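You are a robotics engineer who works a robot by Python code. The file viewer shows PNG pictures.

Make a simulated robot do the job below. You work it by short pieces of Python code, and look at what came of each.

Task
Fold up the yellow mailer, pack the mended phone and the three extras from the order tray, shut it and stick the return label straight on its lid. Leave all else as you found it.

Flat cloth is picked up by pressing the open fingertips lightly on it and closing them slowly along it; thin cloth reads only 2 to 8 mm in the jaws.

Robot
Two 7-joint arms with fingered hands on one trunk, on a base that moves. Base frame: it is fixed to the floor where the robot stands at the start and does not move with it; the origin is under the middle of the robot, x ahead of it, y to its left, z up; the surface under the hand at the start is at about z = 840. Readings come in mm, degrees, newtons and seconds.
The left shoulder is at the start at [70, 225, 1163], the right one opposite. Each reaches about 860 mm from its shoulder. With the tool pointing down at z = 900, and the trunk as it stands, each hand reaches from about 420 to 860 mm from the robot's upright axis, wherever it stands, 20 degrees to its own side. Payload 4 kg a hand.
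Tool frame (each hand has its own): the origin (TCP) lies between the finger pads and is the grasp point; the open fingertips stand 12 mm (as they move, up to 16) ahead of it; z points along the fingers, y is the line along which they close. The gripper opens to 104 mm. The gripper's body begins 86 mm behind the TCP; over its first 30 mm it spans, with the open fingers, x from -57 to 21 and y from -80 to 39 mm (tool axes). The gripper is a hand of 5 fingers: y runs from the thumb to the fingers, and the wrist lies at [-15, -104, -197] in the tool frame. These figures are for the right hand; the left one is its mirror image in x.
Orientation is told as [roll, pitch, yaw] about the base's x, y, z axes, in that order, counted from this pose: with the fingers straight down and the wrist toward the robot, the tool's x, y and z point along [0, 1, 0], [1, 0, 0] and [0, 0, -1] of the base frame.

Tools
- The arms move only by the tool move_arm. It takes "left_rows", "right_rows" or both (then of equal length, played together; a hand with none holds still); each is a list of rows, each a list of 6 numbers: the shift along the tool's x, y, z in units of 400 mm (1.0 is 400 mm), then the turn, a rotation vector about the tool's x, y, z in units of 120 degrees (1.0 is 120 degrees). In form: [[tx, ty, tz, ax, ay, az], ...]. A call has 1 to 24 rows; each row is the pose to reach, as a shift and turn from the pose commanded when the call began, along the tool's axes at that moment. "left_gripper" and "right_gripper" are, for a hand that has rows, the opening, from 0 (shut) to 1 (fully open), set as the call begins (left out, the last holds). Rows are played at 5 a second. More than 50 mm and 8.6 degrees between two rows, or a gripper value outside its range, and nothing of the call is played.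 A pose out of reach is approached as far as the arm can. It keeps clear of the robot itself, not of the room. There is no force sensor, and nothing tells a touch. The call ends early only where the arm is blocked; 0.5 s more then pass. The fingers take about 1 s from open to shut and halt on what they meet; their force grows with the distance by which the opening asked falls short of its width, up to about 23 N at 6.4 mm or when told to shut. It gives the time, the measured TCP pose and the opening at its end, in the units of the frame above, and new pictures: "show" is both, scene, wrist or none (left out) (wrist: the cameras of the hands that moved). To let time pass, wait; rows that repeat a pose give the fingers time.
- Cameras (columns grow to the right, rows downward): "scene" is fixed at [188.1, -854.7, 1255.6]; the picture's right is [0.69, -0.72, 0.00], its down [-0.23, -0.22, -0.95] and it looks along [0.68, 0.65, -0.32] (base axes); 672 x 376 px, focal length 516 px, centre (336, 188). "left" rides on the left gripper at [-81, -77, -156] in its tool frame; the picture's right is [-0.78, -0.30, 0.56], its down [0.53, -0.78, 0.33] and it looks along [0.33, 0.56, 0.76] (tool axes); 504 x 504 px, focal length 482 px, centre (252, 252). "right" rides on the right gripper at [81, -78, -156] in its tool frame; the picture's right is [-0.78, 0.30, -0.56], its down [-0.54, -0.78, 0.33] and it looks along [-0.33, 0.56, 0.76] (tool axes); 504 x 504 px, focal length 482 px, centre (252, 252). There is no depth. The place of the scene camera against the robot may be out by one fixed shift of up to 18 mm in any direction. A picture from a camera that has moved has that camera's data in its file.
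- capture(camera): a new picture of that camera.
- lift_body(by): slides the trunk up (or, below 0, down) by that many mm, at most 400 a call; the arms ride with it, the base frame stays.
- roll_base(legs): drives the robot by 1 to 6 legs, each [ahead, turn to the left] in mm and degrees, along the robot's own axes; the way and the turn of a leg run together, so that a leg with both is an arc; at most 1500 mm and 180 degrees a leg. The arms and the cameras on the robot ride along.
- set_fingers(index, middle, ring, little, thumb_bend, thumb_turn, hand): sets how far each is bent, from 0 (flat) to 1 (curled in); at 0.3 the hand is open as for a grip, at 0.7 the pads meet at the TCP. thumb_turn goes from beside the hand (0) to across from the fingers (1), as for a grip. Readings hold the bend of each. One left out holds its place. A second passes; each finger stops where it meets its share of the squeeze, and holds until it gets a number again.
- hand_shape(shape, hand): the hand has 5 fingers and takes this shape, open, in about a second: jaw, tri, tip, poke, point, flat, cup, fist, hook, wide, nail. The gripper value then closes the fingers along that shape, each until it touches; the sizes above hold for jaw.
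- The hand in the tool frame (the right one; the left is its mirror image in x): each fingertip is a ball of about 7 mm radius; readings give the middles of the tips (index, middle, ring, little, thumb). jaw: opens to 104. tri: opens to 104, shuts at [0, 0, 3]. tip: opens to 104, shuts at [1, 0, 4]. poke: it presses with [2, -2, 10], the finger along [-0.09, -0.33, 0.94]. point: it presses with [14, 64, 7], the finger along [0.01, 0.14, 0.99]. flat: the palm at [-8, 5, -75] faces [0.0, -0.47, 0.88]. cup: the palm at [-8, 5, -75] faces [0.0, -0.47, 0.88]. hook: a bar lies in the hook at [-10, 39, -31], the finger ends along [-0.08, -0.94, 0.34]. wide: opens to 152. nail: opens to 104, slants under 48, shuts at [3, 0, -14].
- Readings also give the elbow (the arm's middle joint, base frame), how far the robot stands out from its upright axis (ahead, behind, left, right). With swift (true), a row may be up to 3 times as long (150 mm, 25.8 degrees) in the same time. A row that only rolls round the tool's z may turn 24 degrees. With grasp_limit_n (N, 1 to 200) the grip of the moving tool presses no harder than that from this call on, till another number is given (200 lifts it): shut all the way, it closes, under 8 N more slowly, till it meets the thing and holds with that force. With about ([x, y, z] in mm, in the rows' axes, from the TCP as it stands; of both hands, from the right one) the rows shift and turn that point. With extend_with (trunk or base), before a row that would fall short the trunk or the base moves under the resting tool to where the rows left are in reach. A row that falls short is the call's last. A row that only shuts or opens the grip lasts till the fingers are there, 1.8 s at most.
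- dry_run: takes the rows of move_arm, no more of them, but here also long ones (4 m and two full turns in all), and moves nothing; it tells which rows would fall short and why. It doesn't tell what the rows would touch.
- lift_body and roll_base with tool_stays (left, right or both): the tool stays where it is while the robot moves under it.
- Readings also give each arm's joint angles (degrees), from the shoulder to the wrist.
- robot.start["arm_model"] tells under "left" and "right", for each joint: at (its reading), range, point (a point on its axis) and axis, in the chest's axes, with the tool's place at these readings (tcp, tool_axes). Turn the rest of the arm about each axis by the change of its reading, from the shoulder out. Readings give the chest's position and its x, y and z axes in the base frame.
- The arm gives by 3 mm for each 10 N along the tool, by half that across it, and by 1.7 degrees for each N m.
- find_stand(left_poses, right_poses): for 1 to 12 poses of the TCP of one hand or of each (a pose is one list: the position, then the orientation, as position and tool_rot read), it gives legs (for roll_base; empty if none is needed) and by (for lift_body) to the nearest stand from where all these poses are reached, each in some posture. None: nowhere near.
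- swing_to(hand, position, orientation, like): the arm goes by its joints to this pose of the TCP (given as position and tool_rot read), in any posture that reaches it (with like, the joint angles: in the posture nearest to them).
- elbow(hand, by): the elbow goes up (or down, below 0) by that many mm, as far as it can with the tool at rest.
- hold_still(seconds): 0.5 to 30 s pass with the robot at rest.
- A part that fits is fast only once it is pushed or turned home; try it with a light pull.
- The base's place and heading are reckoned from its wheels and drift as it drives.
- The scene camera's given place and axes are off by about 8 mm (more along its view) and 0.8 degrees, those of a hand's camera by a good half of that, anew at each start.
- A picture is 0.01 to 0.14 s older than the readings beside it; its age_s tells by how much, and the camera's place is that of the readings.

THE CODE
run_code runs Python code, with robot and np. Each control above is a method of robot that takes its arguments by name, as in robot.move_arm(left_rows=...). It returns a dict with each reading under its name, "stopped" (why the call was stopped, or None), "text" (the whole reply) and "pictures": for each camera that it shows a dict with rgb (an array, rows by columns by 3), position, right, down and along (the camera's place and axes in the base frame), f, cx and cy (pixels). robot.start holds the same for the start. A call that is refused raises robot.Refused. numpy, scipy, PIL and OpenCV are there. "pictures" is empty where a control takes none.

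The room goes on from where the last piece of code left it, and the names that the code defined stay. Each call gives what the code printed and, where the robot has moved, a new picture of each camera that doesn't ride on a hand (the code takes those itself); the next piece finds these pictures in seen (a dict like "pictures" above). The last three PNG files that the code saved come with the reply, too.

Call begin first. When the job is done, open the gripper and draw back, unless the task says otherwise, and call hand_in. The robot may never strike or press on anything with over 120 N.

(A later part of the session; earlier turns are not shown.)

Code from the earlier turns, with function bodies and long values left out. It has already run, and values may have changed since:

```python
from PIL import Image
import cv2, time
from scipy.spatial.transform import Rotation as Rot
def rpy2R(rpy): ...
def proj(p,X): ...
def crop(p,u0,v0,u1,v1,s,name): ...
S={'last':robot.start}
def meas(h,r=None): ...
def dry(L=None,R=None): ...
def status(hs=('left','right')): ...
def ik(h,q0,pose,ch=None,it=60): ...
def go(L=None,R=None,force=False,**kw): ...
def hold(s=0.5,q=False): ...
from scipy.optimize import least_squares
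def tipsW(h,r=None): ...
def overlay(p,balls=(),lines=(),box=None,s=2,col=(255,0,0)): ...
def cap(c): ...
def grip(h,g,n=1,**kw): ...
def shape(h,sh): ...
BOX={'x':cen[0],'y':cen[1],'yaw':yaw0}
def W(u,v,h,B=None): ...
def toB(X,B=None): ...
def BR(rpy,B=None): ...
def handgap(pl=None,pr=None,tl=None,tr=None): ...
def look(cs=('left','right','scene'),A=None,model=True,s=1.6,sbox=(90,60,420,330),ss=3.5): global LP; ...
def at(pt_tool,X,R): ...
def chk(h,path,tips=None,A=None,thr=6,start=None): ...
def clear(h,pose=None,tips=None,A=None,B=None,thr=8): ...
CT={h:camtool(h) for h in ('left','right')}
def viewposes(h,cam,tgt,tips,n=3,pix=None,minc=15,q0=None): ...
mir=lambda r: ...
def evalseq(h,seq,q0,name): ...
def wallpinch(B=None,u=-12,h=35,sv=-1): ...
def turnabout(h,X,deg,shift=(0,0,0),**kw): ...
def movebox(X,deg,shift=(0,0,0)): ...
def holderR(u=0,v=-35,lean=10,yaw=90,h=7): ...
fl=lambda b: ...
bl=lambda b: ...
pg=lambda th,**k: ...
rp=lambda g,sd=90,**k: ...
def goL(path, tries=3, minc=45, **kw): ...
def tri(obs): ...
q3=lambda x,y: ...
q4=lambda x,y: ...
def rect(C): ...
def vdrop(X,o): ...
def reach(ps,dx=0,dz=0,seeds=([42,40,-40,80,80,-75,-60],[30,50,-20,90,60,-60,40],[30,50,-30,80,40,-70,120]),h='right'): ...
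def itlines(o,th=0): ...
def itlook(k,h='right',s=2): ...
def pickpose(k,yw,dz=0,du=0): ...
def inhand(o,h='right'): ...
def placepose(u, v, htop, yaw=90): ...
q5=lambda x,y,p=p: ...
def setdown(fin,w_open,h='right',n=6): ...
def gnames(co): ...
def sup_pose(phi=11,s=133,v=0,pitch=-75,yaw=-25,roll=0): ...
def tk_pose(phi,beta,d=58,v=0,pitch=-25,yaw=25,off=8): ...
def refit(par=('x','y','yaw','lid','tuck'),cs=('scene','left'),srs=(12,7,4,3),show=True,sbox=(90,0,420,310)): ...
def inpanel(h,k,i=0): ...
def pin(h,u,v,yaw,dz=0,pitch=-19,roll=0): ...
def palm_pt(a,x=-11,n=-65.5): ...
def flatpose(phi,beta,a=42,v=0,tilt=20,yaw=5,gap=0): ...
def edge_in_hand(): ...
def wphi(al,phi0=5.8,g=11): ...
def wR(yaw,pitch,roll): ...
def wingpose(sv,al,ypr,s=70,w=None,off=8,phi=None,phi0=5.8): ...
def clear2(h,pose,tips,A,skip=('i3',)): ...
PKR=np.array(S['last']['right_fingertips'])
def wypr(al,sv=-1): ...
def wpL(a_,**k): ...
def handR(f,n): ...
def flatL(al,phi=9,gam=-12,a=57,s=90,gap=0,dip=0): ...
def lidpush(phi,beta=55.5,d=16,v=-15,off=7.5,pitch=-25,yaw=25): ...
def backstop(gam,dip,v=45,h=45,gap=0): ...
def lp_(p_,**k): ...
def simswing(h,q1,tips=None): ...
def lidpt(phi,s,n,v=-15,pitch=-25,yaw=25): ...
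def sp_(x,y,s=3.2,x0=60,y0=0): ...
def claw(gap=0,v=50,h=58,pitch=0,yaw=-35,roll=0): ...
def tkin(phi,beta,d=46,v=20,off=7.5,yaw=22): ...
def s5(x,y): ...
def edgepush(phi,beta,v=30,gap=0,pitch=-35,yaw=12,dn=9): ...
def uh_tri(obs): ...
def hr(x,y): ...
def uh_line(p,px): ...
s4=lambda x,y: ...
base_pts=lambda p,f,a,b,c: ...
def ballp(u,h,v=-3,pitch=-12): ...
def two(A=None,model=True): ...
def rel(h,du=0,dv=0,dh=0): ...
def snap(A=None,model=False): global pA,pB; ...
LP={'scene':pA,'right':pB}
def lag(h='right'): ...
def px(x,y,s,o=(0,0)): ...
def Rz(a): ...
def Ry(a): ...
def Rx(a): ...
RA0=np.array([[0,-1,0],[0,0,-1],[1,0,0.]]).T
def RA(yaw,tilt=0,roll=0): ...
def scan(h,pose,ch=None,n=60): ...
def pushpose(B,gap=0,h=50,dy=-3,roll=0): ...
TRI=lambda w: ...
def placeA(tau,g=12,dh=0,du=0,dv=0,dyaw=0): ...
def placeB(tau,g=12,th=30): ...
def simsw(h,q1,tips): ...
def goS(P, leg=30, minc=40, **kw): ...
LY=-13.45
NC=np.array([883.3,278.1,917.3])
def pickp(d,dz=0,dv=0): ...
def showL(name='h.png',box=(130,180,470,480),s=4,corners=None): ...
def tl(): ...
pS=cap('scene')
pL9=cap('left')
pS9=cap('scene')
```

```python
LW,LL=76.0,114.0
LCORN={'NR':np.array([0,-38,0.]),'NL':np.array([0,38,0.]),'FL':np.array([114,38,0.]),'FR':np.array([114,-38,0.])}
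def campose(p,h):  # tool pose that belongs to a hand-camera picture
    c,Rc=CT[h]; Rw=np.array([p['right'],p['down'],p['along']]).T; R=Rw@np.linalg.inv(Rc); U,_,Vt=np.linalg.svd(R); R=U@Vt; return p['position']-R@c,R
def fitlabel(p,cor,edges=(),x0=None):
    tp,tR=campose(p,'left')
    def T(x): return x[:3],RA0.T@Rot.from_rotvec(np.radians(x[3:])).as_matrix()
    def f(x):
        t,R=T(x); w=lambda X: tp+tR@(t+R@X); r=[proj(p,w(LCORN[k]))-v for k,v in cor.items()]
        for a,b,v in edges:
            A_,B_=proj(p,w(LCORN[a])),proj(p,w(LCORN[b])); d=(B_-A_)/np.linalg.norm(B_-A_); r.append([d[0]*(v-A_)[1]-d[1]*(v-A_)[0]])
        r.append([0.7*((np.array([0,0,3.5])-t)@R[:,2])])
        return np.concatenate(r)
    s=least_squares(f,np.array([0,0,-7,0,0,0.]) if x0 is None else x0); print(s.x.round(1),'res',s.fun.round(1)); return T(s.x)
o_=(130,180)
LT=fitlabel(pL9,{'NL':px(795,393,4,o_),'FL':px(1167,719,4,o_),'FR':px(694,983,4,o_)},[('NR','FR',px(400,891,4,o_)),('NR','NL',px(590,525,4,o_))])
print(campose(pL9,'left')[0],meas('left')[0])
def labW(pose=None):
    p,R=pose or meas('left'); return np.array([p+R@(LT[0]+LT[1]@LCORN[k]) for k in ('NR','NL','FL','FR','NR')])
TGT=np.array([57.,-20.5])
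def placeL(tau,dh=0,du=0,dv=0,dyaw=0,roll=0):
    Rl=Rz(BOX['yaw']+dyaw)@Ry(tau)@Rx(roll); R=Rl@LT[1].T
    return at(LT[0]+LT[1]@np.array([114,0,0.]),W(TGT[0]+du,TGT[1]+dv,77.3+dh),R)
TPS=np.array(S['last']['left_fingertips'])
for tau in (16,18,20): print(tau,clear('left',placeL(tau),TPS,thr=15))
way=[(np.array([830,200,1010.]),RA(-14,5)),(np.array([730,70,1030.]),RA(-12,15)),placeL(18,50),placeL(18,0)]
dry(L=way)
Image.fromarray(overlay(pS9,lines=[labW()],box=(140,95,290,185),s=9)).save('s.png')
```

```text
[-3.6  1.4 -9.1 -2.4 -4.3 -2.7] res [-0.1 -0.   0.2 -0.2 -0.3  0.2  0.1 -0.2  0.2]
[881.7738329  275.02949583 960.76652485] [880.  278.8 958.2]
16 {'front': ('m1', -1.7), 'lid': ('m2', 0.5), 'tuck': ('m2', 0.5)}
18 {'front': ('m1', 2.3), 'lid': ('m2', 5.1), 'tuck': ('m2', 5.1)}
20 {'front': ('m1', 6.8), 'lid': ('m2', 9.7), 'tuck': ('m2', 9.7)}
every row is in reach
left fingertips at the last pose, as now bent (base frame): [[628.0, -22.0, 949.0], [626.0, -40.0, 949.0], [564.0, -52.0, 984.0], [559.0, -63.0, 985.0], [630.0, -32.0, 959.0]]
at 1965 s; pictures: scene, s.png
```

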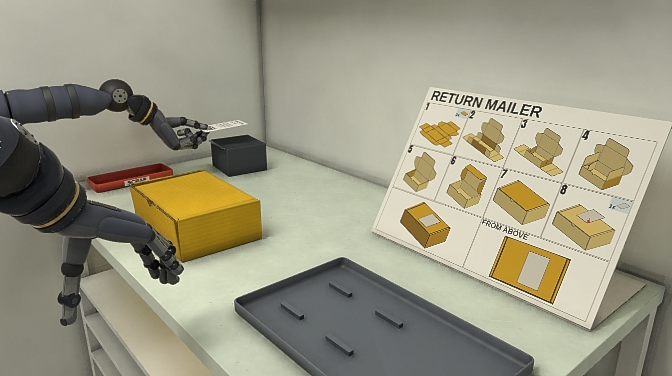

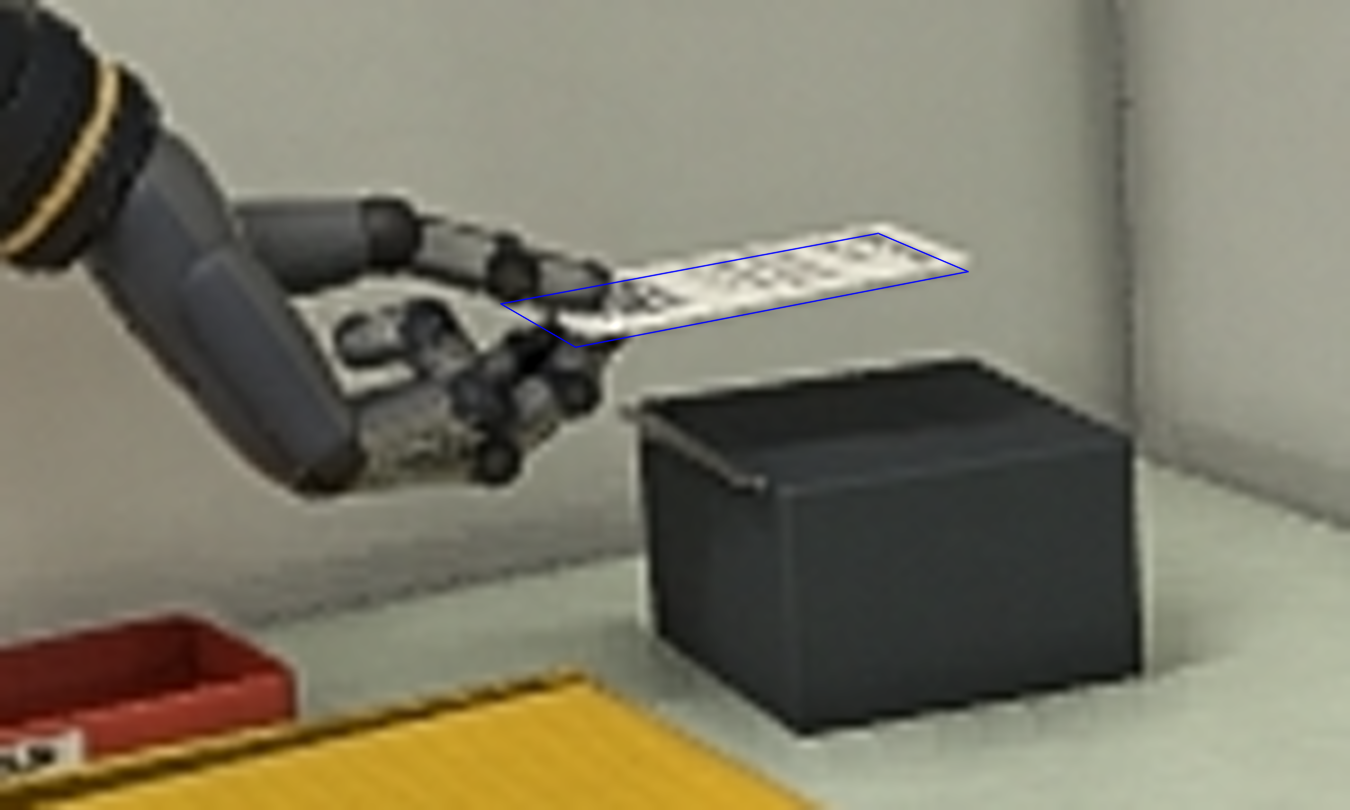

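```python
goS((np.array([850,190,1005.]),RA(-14,5)),leg=30,step=15)
goS((np.array([770,50,1020.]),RA(-12,14)),leg=30,step=15)
goS(placeL(19,50),leg=30,step=15)
hold(0.5,True)
look(cs=('scene','left'),model=False,sbox=(60,40,340,280),ss=4,s=2.2)
```

```text
left pos [ 850.4  188.9 1005.9] rpy [  1.2  85.  167.6] w 0.0 err [ 0.4 -1.1  0.9] 0.4° J [  53   20  -37   67 -146   57   11]
  elbows [ 382.  329. 1065.] [ 137. -557. 1245.] wallclr 91 chest [  49.   -0. 1241.] t 1970.4
left pos [ 771.2   48.7 1023.1] rpy [  0.   76.1 168.1] w 0.0 err [ 1.2 -1.3  3.1] 0.1° J [  58   13  -52   81 -151   78   36]
  elbows [ 403.  288. 1078.] [ 137. -557. 1245.] wallclr 129 chest [  50.   -0. 1242.] t 1975.7
left pos [ 628.   -32.9 1008.4] rpy [ -8.3  66.6 166.3] w 0.0 err [ 2.7 -2.5  3. ] 0.1° J [  72   10  -80   96 -137   94   74]
  elbows [ 435.  261. 1146.] [ 137. -557. 1245.] wallclr 153 chest [ 5.00e+01 -1.00e+00  1.24e+03] t 1981.4
at 1983 s; pictures: scene, s.png, h.png
```

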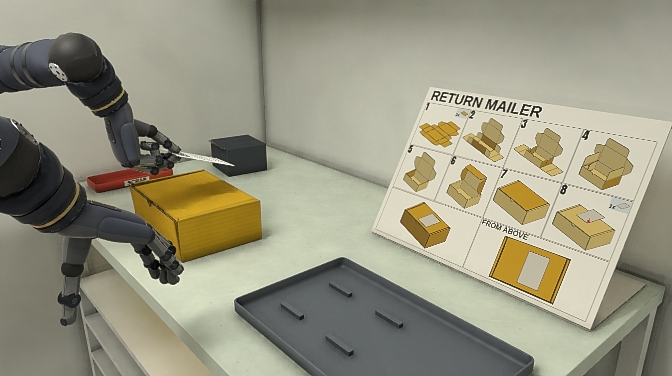

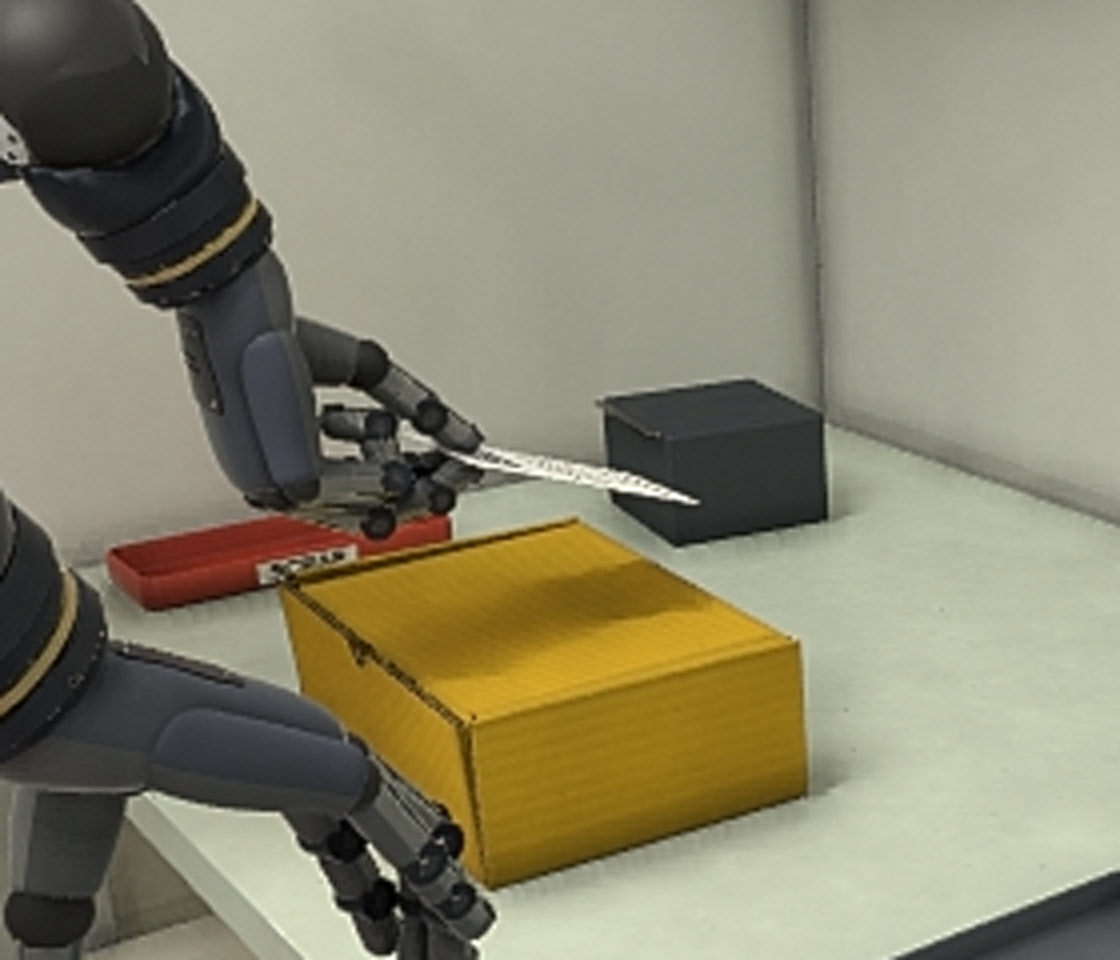

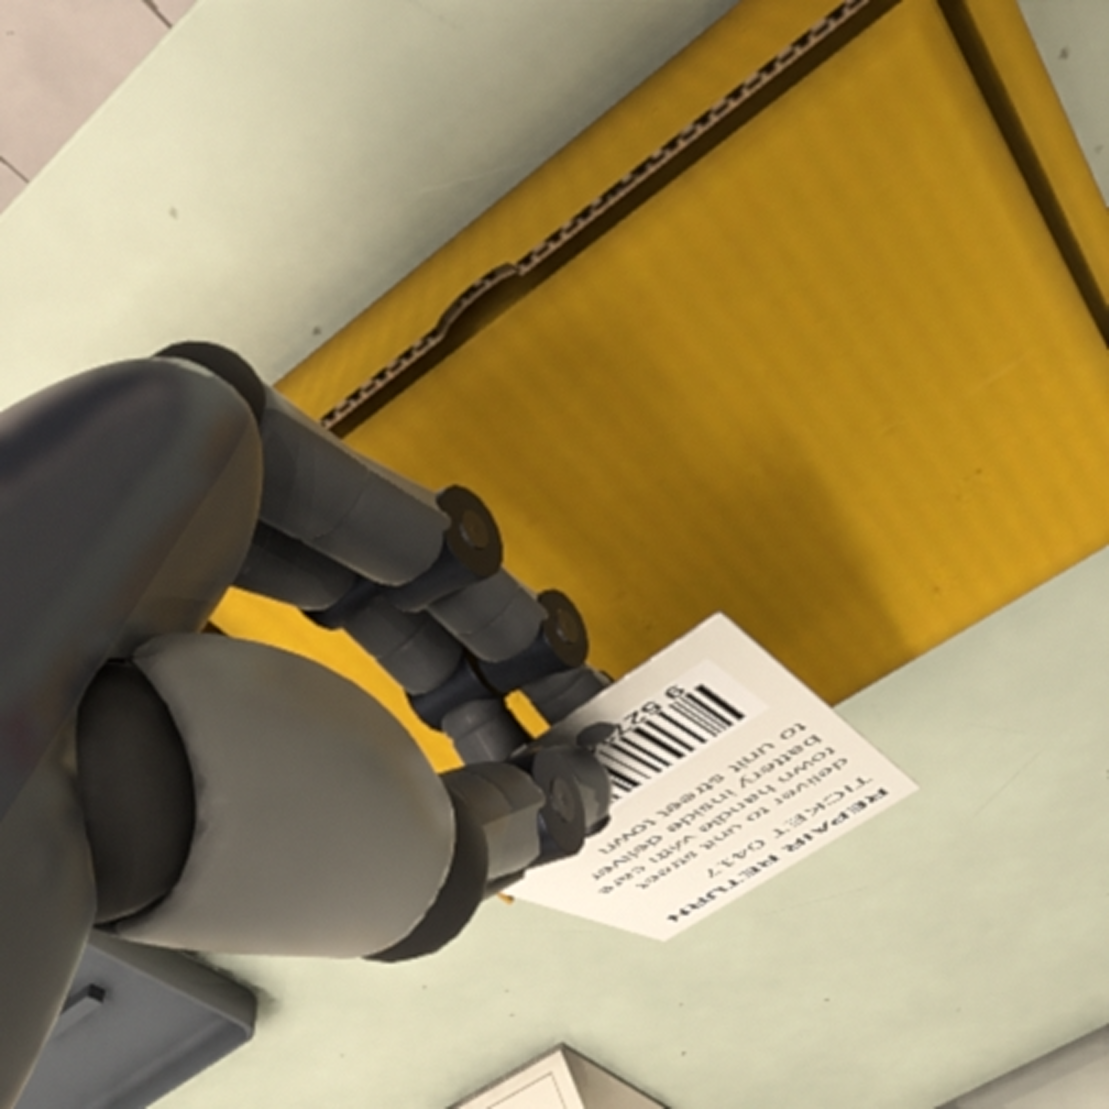

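```python
pL10=LP['left']
go(R=(np.array([480,-300,1020.]),rpy2R([0,0,10])),quiet=True)
shape('right','poke'); grip('right',0,1,grasp_limit_n=12)
print(S['last']['left_fingertips'], S['last']['right_fingertips'])
def pinR(u,v,h,yaw=30,pitch=0,roll=0): return at(PKR[0],W(u,v,h),BR([roll,pitch,yaw]))
for yaw in (10,25,40,55):
  for pitch in (-10,0,10):
    P=pinR(51,-20.5,86,yaw,pitch); q,e,el,wr=ik('right',[40,45,-30,90,40,-70,20],P)
    print(yaw,pitch,handgap(placeL(19),P,TPS,PKR),handgap(placeL(19,0,-45),P,TPS,PKR),q.round(),round(e,1),el.round())
o=viewposes('right',W(10,-110,330),W(0,-20,95),PKR,n=5,minc=25)
```

```text
[[-9.2, 6.0, 3.9], [8.4, 5.7, 3.0], [24.8, -4.6, -65.6], [37.9, -4.6, -69.5], [0.0, -5.9, 2.7]] [[1.7, -1.5, 2.9], [-9.7, -3.1, -47.0], [-25.0, -6.9, -55.3], [-36.4, -8.4, -62.1], [6.1, -2.8, -41.1]]
10 -10 (-13, 'wrist', 'wrist') (28, 'wrist', 'wrist') [ 47.  10. -47.  83.   8. -74.  44.] 0.0 [ 366. -272. 1026.]
10 0 (25, 'wrist', 'wrist') (66, 'wrist', 'wrist') [ 52.   8. -47.  75.  18. -79.  40.] 0.0 [ 387. -259. 1050.]
10 10 (43, 't3', 't1') (83, 't3', 't1') [ 58.   5. -46.  64.  26. -84.  36.] 0.0 [ 406. -241. 1077.]
25 -10 (12, 'wrist', 'wrist') (50, 'wrist', 'wrist') [ 47.  14. -46.  83.  21. -65.  28.] 0.1 [ 364. -295. 1030.]
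25 0 (35, 't3', 't1') (75, 't3', 't1') [ 53.  11. -47.  75.  29. -73.  24.] 0.0 [ 387. -277. 1055.]
25 10 (46, 't3', 't1') (86, 't3', 't1') [ 59.   7. -47.  63.  34. -79.  20.] 0.0 [ 408. -252. 1082.]
40 -10 (3, 'wrist', 'cam') (44, 't1', 'cam') [ 49.  17. -45.  80.  38. -59.   8.] 0.0 [ 367. -310. 1039.]
40 0 (32, 'wrist', 'cam') (71, 't1', 'cam') [ 55.  13. -46.  71.  41. -68.   6.] 0.0 [ 391. -287. 1063.]
40 10 (52, 't3', 't1') (92, 't3', 't1') [ 61.   8. -48.  60.  44. -76.   3.] 0.0 [ 412. -257. 1091.]
55 -10 (10, 'wrist', 'cam') (54, 'wrist', 'cam') [ 51.  18. -45.  73.  56. -57. -15.] 0.0 [ 376. -314. 1053.]
55 0 (27, 'wrist', 'cam') (71, 'wrist', 'cam') [ 57.  13. -47.  66.  54. -67. -14.] 0.0 [ 398. -288. 1075.]
55 10 (51, 'wrist', 'cam') (92, 't1', 'cam') [ 63.   8. -49.  55.  53. -75. -15.] 0.0 [ 417. -256. 1102.]
33 (84, 250) [ 679. -127.  991.] [26. 20. 17.] 60 82 [ 59.  22. -37.  68.  64. -88.  22.]
33 (84, 250) [ 696. -122.  993.] [24. 15. 30.] 62 88 [ 64.  19. -39.  58.  68. -86.   3.]
34 (84, 420) [ 724.  -89. 1003.] [33.  2. 18.] 74 90 [ 55.  20. -33.  67.  66. -71.  15.]
36 (84, 420) [ 715. -102.  998.] [35.  8.  4.] 69 89 [ 51.  22. -32.  76.  57. -72.  35.]
39 (84, 420) [ 730.  -74. 1009.] [31. -2. 32.] 80 87 [ 60.  16. -34.  56.  74. -72.  -6.]
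at 1988 s; pictures: scene
```

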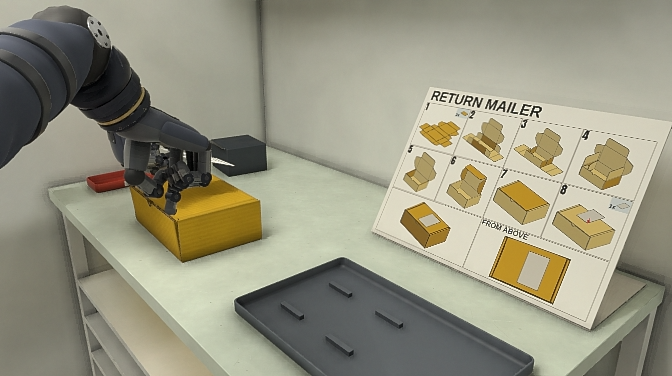

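```python
go(L=placeL(19,18),step=8,quiet=True); hold(0.5,True); status(['left'])
V1=o[1][2]
way=[(np.array([660,-230,1020.]),rpy2R([15,8,25])),V1]
print(chk('right',way,PKR,thr=30))
go(R=way,step=25)
hold(0.5,True)
pR1=cap('right'); pL11=cap('left')
def both(pr,pl,lab=None,name='h.png',s=1.95):
    lab=labW() if lab is None else lab
    top=[np.array([W(u,v,77) for u,v in [(-74,107.5),(77,107.5),(77,-107.5),(-74,-107.5),(-74,107.5)]]),lab]
    Image.fromarray(np.hstack([overlay(p,lines=top,s=s) for p in (pl,pr)])).save(name)
both(pR1,pL11)
Image.fromarray(cv2.resize(pR1['rgb'],None,fx=3,fy=3,interpolation=cv2.INTER_CUBIC)).save('r.png')
```

```text
left pos [628.3 -30.7 975.9] rpy [ -8.3  66.5 166.3] w 0.0 err [ 3.  -0.3  2.5] 0.1° J [  70   11  -83   95 -139   91   74]
  elbows [ 428.  264. 1128.] [ 157. -545. 1165.] wallclr 151 chest [ 5.00e+01 -1.00e+00  1.24e+03] t 1990.0
{'hand': (92, 'm3', 'i3')}
right pos [ 694.2 -122.6  992.3] rpy [23.5 15.4 30. ] w 0.0 err [-2.3 -0.4 -0.5] 0.4° J [ 63  19 -39  58  67 -86   4]
  elbows [ 428.  264. 1129.] [ 411. -323. 1111.] wallclr 151 chest [ 4.90e+01 -1.00e+00  1.24e+03] t 1993.2
at 1994 s; pictures: scene, h.png, r.png
```

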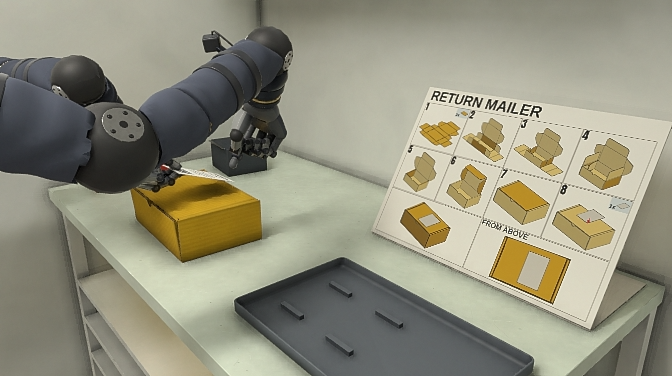

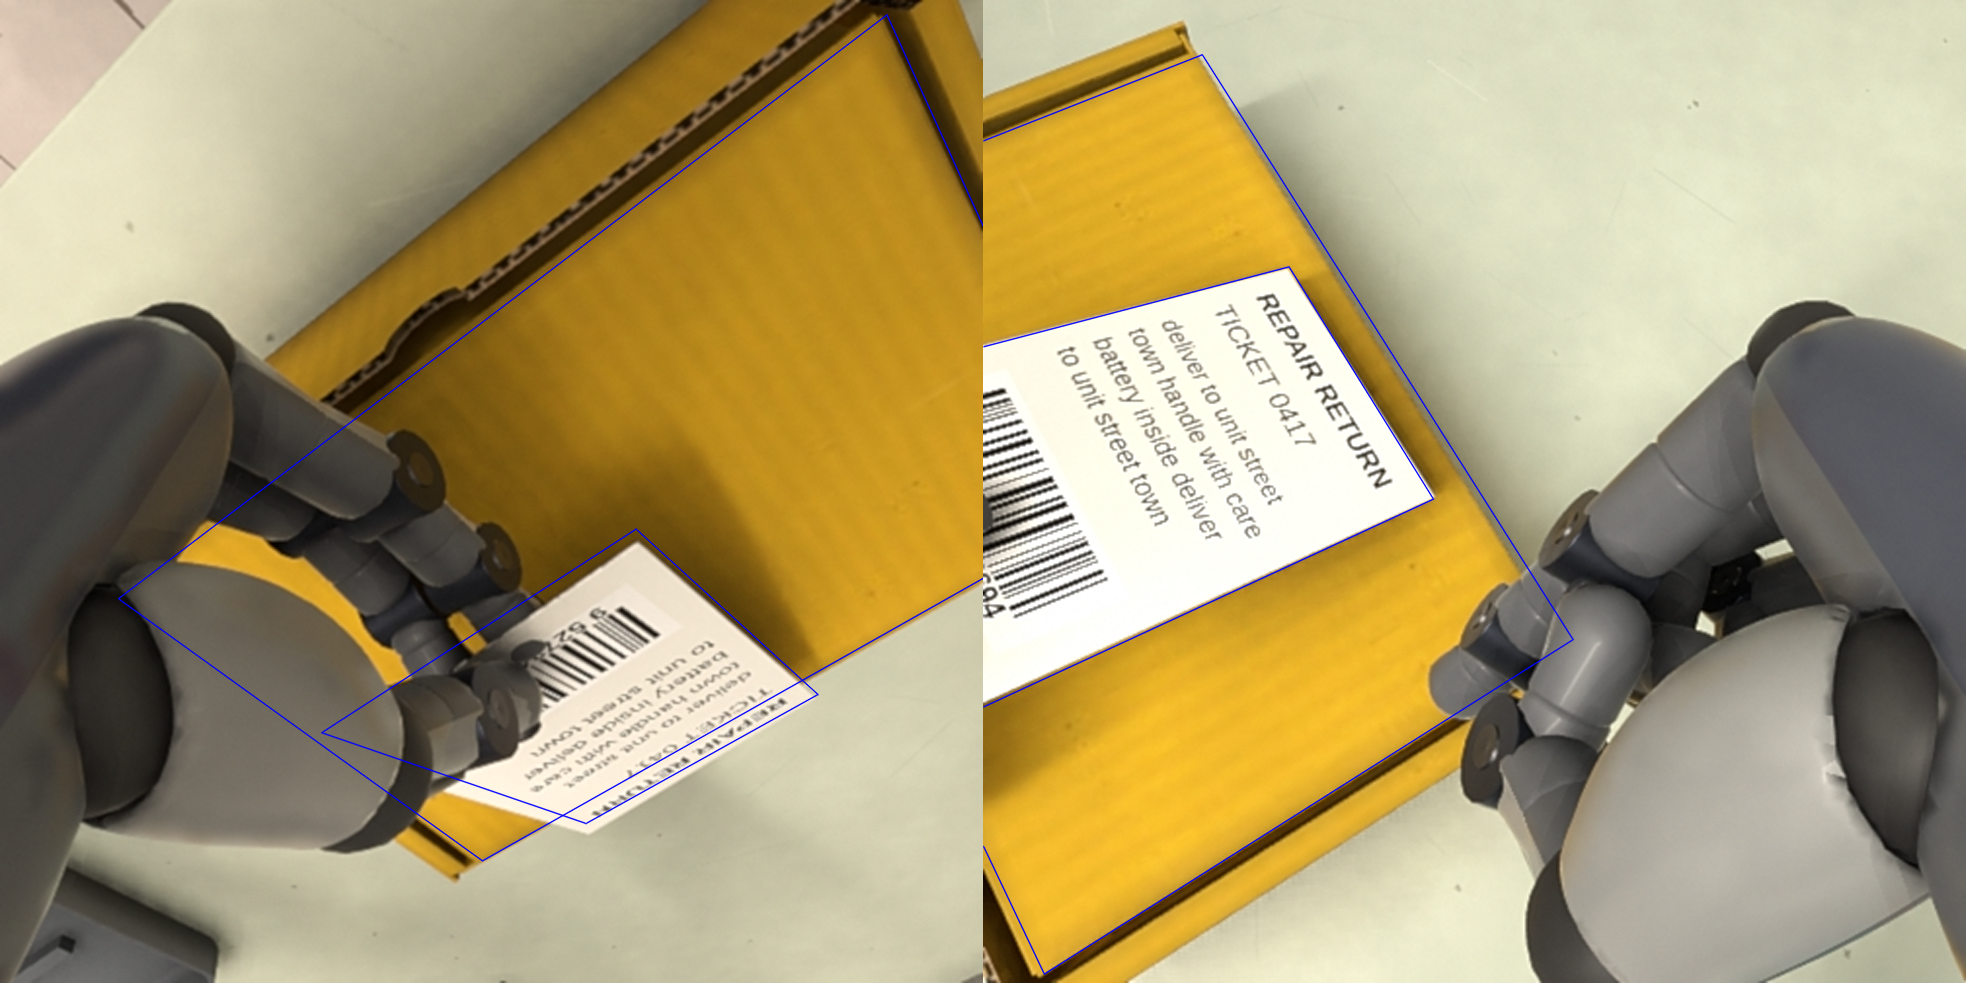

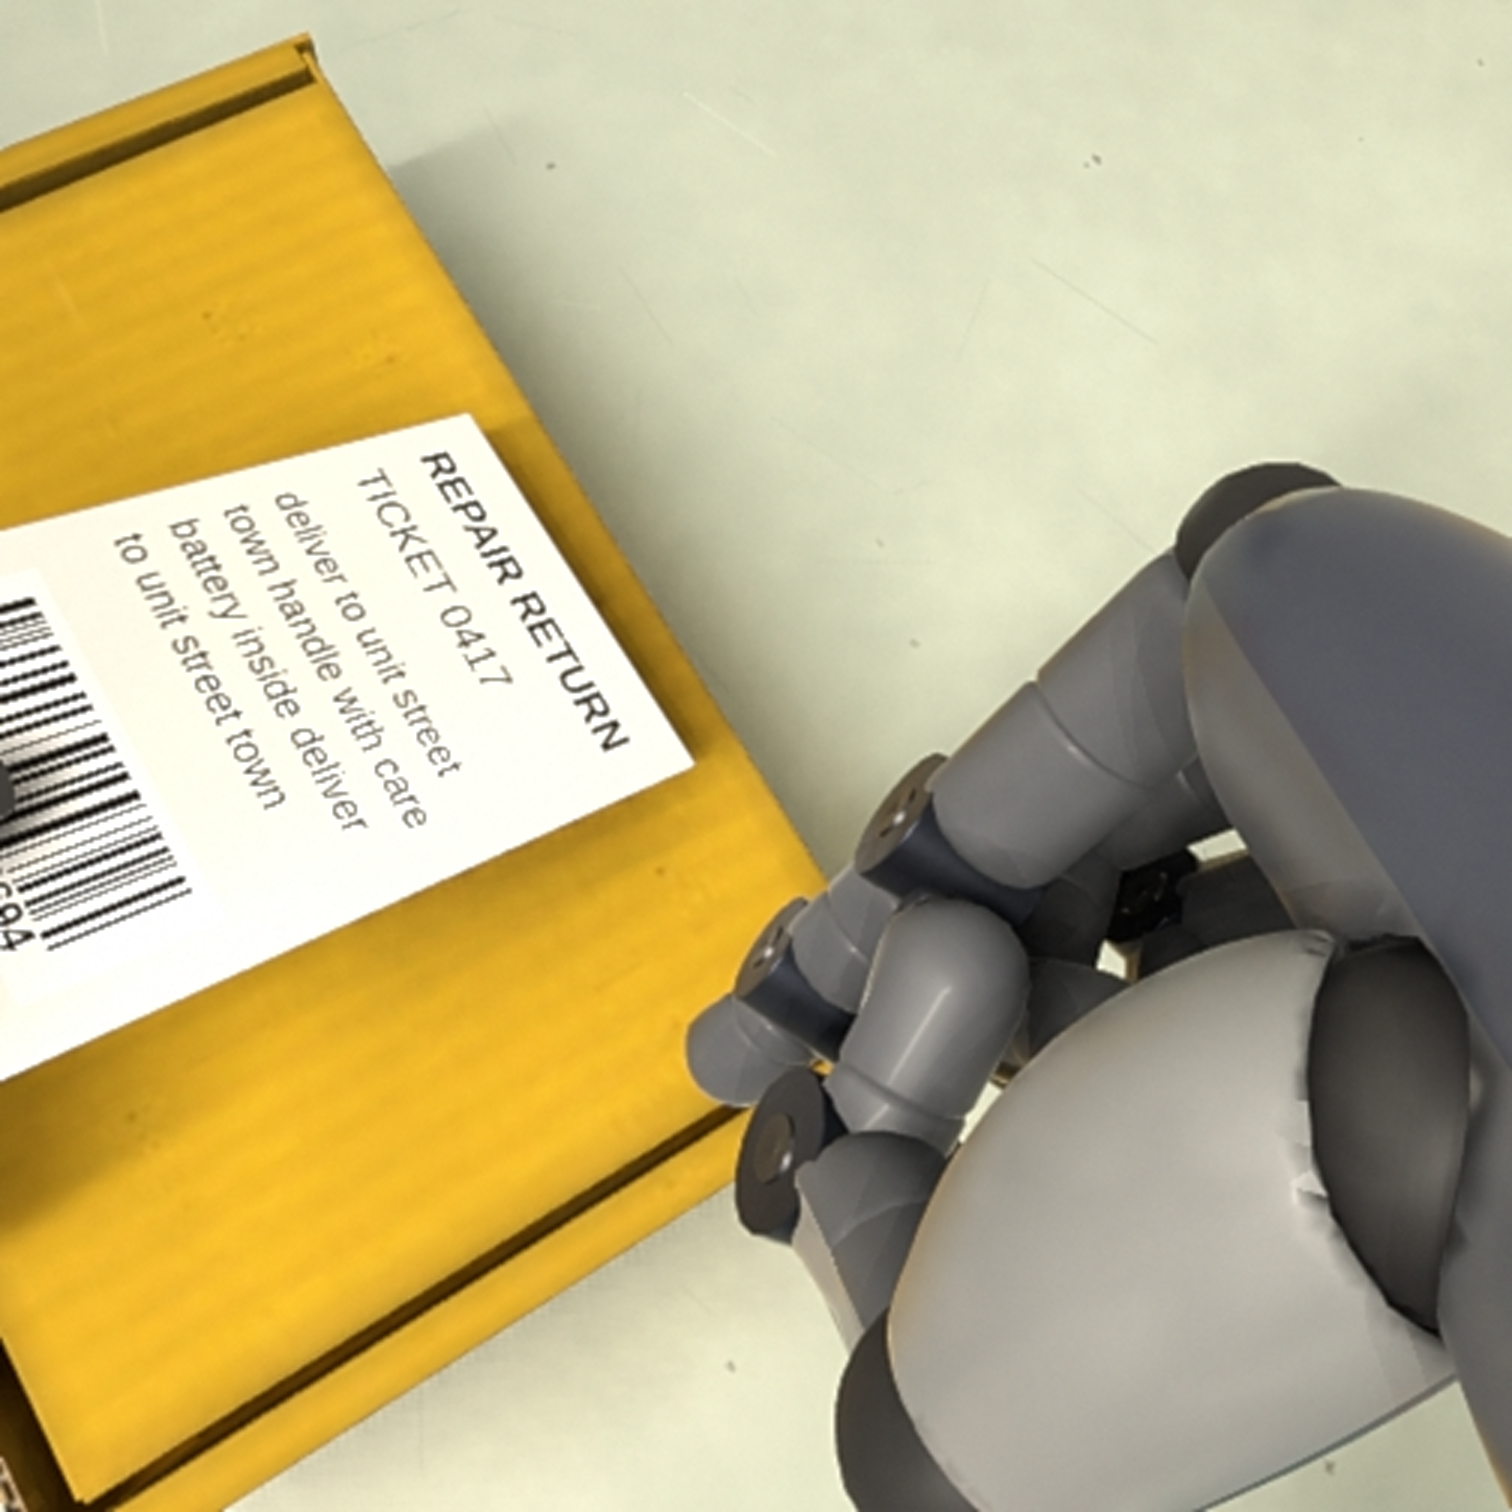

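```python
def lidH(u): return 77.6-(77-u)/151*2.5
def LID(u,v): return W(u,v,lidH(u))
def shiftcam(p,x):
    Rd=Rot.from_rotvec(np.radians(x[3:])).as_matrix(); q=dict(p); q['position']=p['position']+x[:3]
    for k in ('right','down','along'): q[k]=Rd@p[k]
    return q
def dline(p,A,B,v):
    a,b=proj(p,A),proj(p,B); d=(b-a)/np.linalg.norm(b-a); return d[0]*(v-a)[1]-d[1]*(v-a)[0]
LE={'back':((77,107.5),(77,-107.5)),'left':((77,106.5),(-74,106.5)),'right':((77,-106.5),(-74,-106.5)),'front':((-74,107.5),(-74,-107.5))}
def relfit(views,x0=(57,-20,95,0,19,0)):
    n=len(views)
    def lab(x,k): return W(*x[:3])+Rz(BOX['yaw']+x[3])@Ry(x[4])@Rx(x[5])@(LCORN[k]-[114,0,0])
    def f(x):
        r=[]
        for i,(p,cor,led,lid) in enumerate(views):
            c=x[6+6*i:12+6*i]; q=shiftcam(p,c); r+=list(c[:3]/3*0.5)+list(c[3:]/0.6*0.5)
            for k,v in cor.items(): r+=list(proj(q,lab(x,k))-v)
            for a,b,v in led: r.append(dline(q,lab(x,a),lab(x,b),v))
            for k,v in lid: r.append(0.6*dline(q,LID(*LE[k][0]),LID(*LE[k][1]),v))
        return np.array(r)
    s=least_squares(f,np.r_[x0,np.zeros(6*n)]); print('far mid u,v,h',s.x[:3].round(1),'yaw,tilt,roll',s.x[3:6].round(1),'cams',s.x[6:].round(1),'rms',np.sqrt((s.fun**2).mean()).round(2)); return s.x
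P3=lambda x,y: px(x,y,3); P2=lambda x,y: px(x,y,1.95)
vR=(pR1,{'FL':P3(469,412),'FR':P3(694,764)},[('FL','NL',P3(0,530)),('FR','NR',P3(0,1079))],
    [('back',P3(330,88)),('back',P3(826,880)),('left',P3(305,86)),('left',P3(0,213)),('right',P3(95,1498)),('right',P3(740,1103)),('front',P3(84,1497)),('front',P3(0,1335))])
vL=(pL11,{'NL':P2(638,542),'FL':P2(813,699),'FR':P2(588,834)},[('FR','NR',P2(447,790)),('NL','NR',P2(545,602))],
    [('back',P2(982,582)),('back',P2(478,864)),('front',P2(884,15)),('front',P2(350,414)),('left',P2(887,17)),('left',P2(982,226)),('right',P2(474,860)),('right',P2(418,820))])
x=relfit([vR,vL])
print(toB(labW()).round(1))
```

```text
far mid u,v,h [ 61.8 -20.1  97.7] yaw,tilt,roll [-0.4 19.3 -2.3] cams [ 3.   2.3 -1.7 -0.4  0.2 -0.   0.5  3.1 -5.5 -0.9 -0.5  0.2] rms 0.72
[[-47.8 -58.6 135.1]
 [-47.8  17.4 135.1]
 [ 60.   17.4  98.1]
 [ 60.  -58.6  98. ]
 [-47.8 -58.6 135.1]]
at 1994 s; pictures: none, as the robot has not moved
```

```python
CK2=dict(du=-4.0,dv=0,dyaw=0.3,roll=1.3)
print(clear('left',placeL(19,-2.5,**CK2),TPS,thr=15))
go(L=placeL(19,2,**CK2),step=5,quiet=True); hold(0.7,True); status(['left'])
print(toB(labW()).round(1))
pR2=cap('right'); pL12=cap('left'); pS=cap('scene')
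Image.fromarray(cv2.resize(pL12['rgb'],None,fx=3,fy=3,interpolation=cv2.INTER_CUBIC)).save('h.png')
Image.fromarray(cv2.resize(pR2['rgb'],None,fx=3,fy=3,interpolation=cv2.INTER_CUBIC)).save('r.png')
crop(pS,115,140,280,270,8,'s.png')
```

```text
{'front': ('m2', 2.1), 'lid': ('m2', 5.8), 'tuck': ('m2', 5.8)}
left pos [622.8 -31.7 959.8] rpy [-10.   66.4 164.6] w 0.0 err [ 1.6 -1.4  2.5] 0.5° J [  68   10  -84   95 -141   90   75]
  elbows [ 427.  261. 1120.] [ 407. -320. 1112.] wallclr 154 chest [  50.   -0. 1240.] t 1995.5
[[-53.1 -60.2 118.4]
 [-53.   15.8 119.3]
 [ 54.7  16.2  82.1]
 [ 54.6 -59.8  81.1]
 [-53.1 -60.2 118.4]]
at 1996 s; pictures: scene, h.png, r.png, s.png
```

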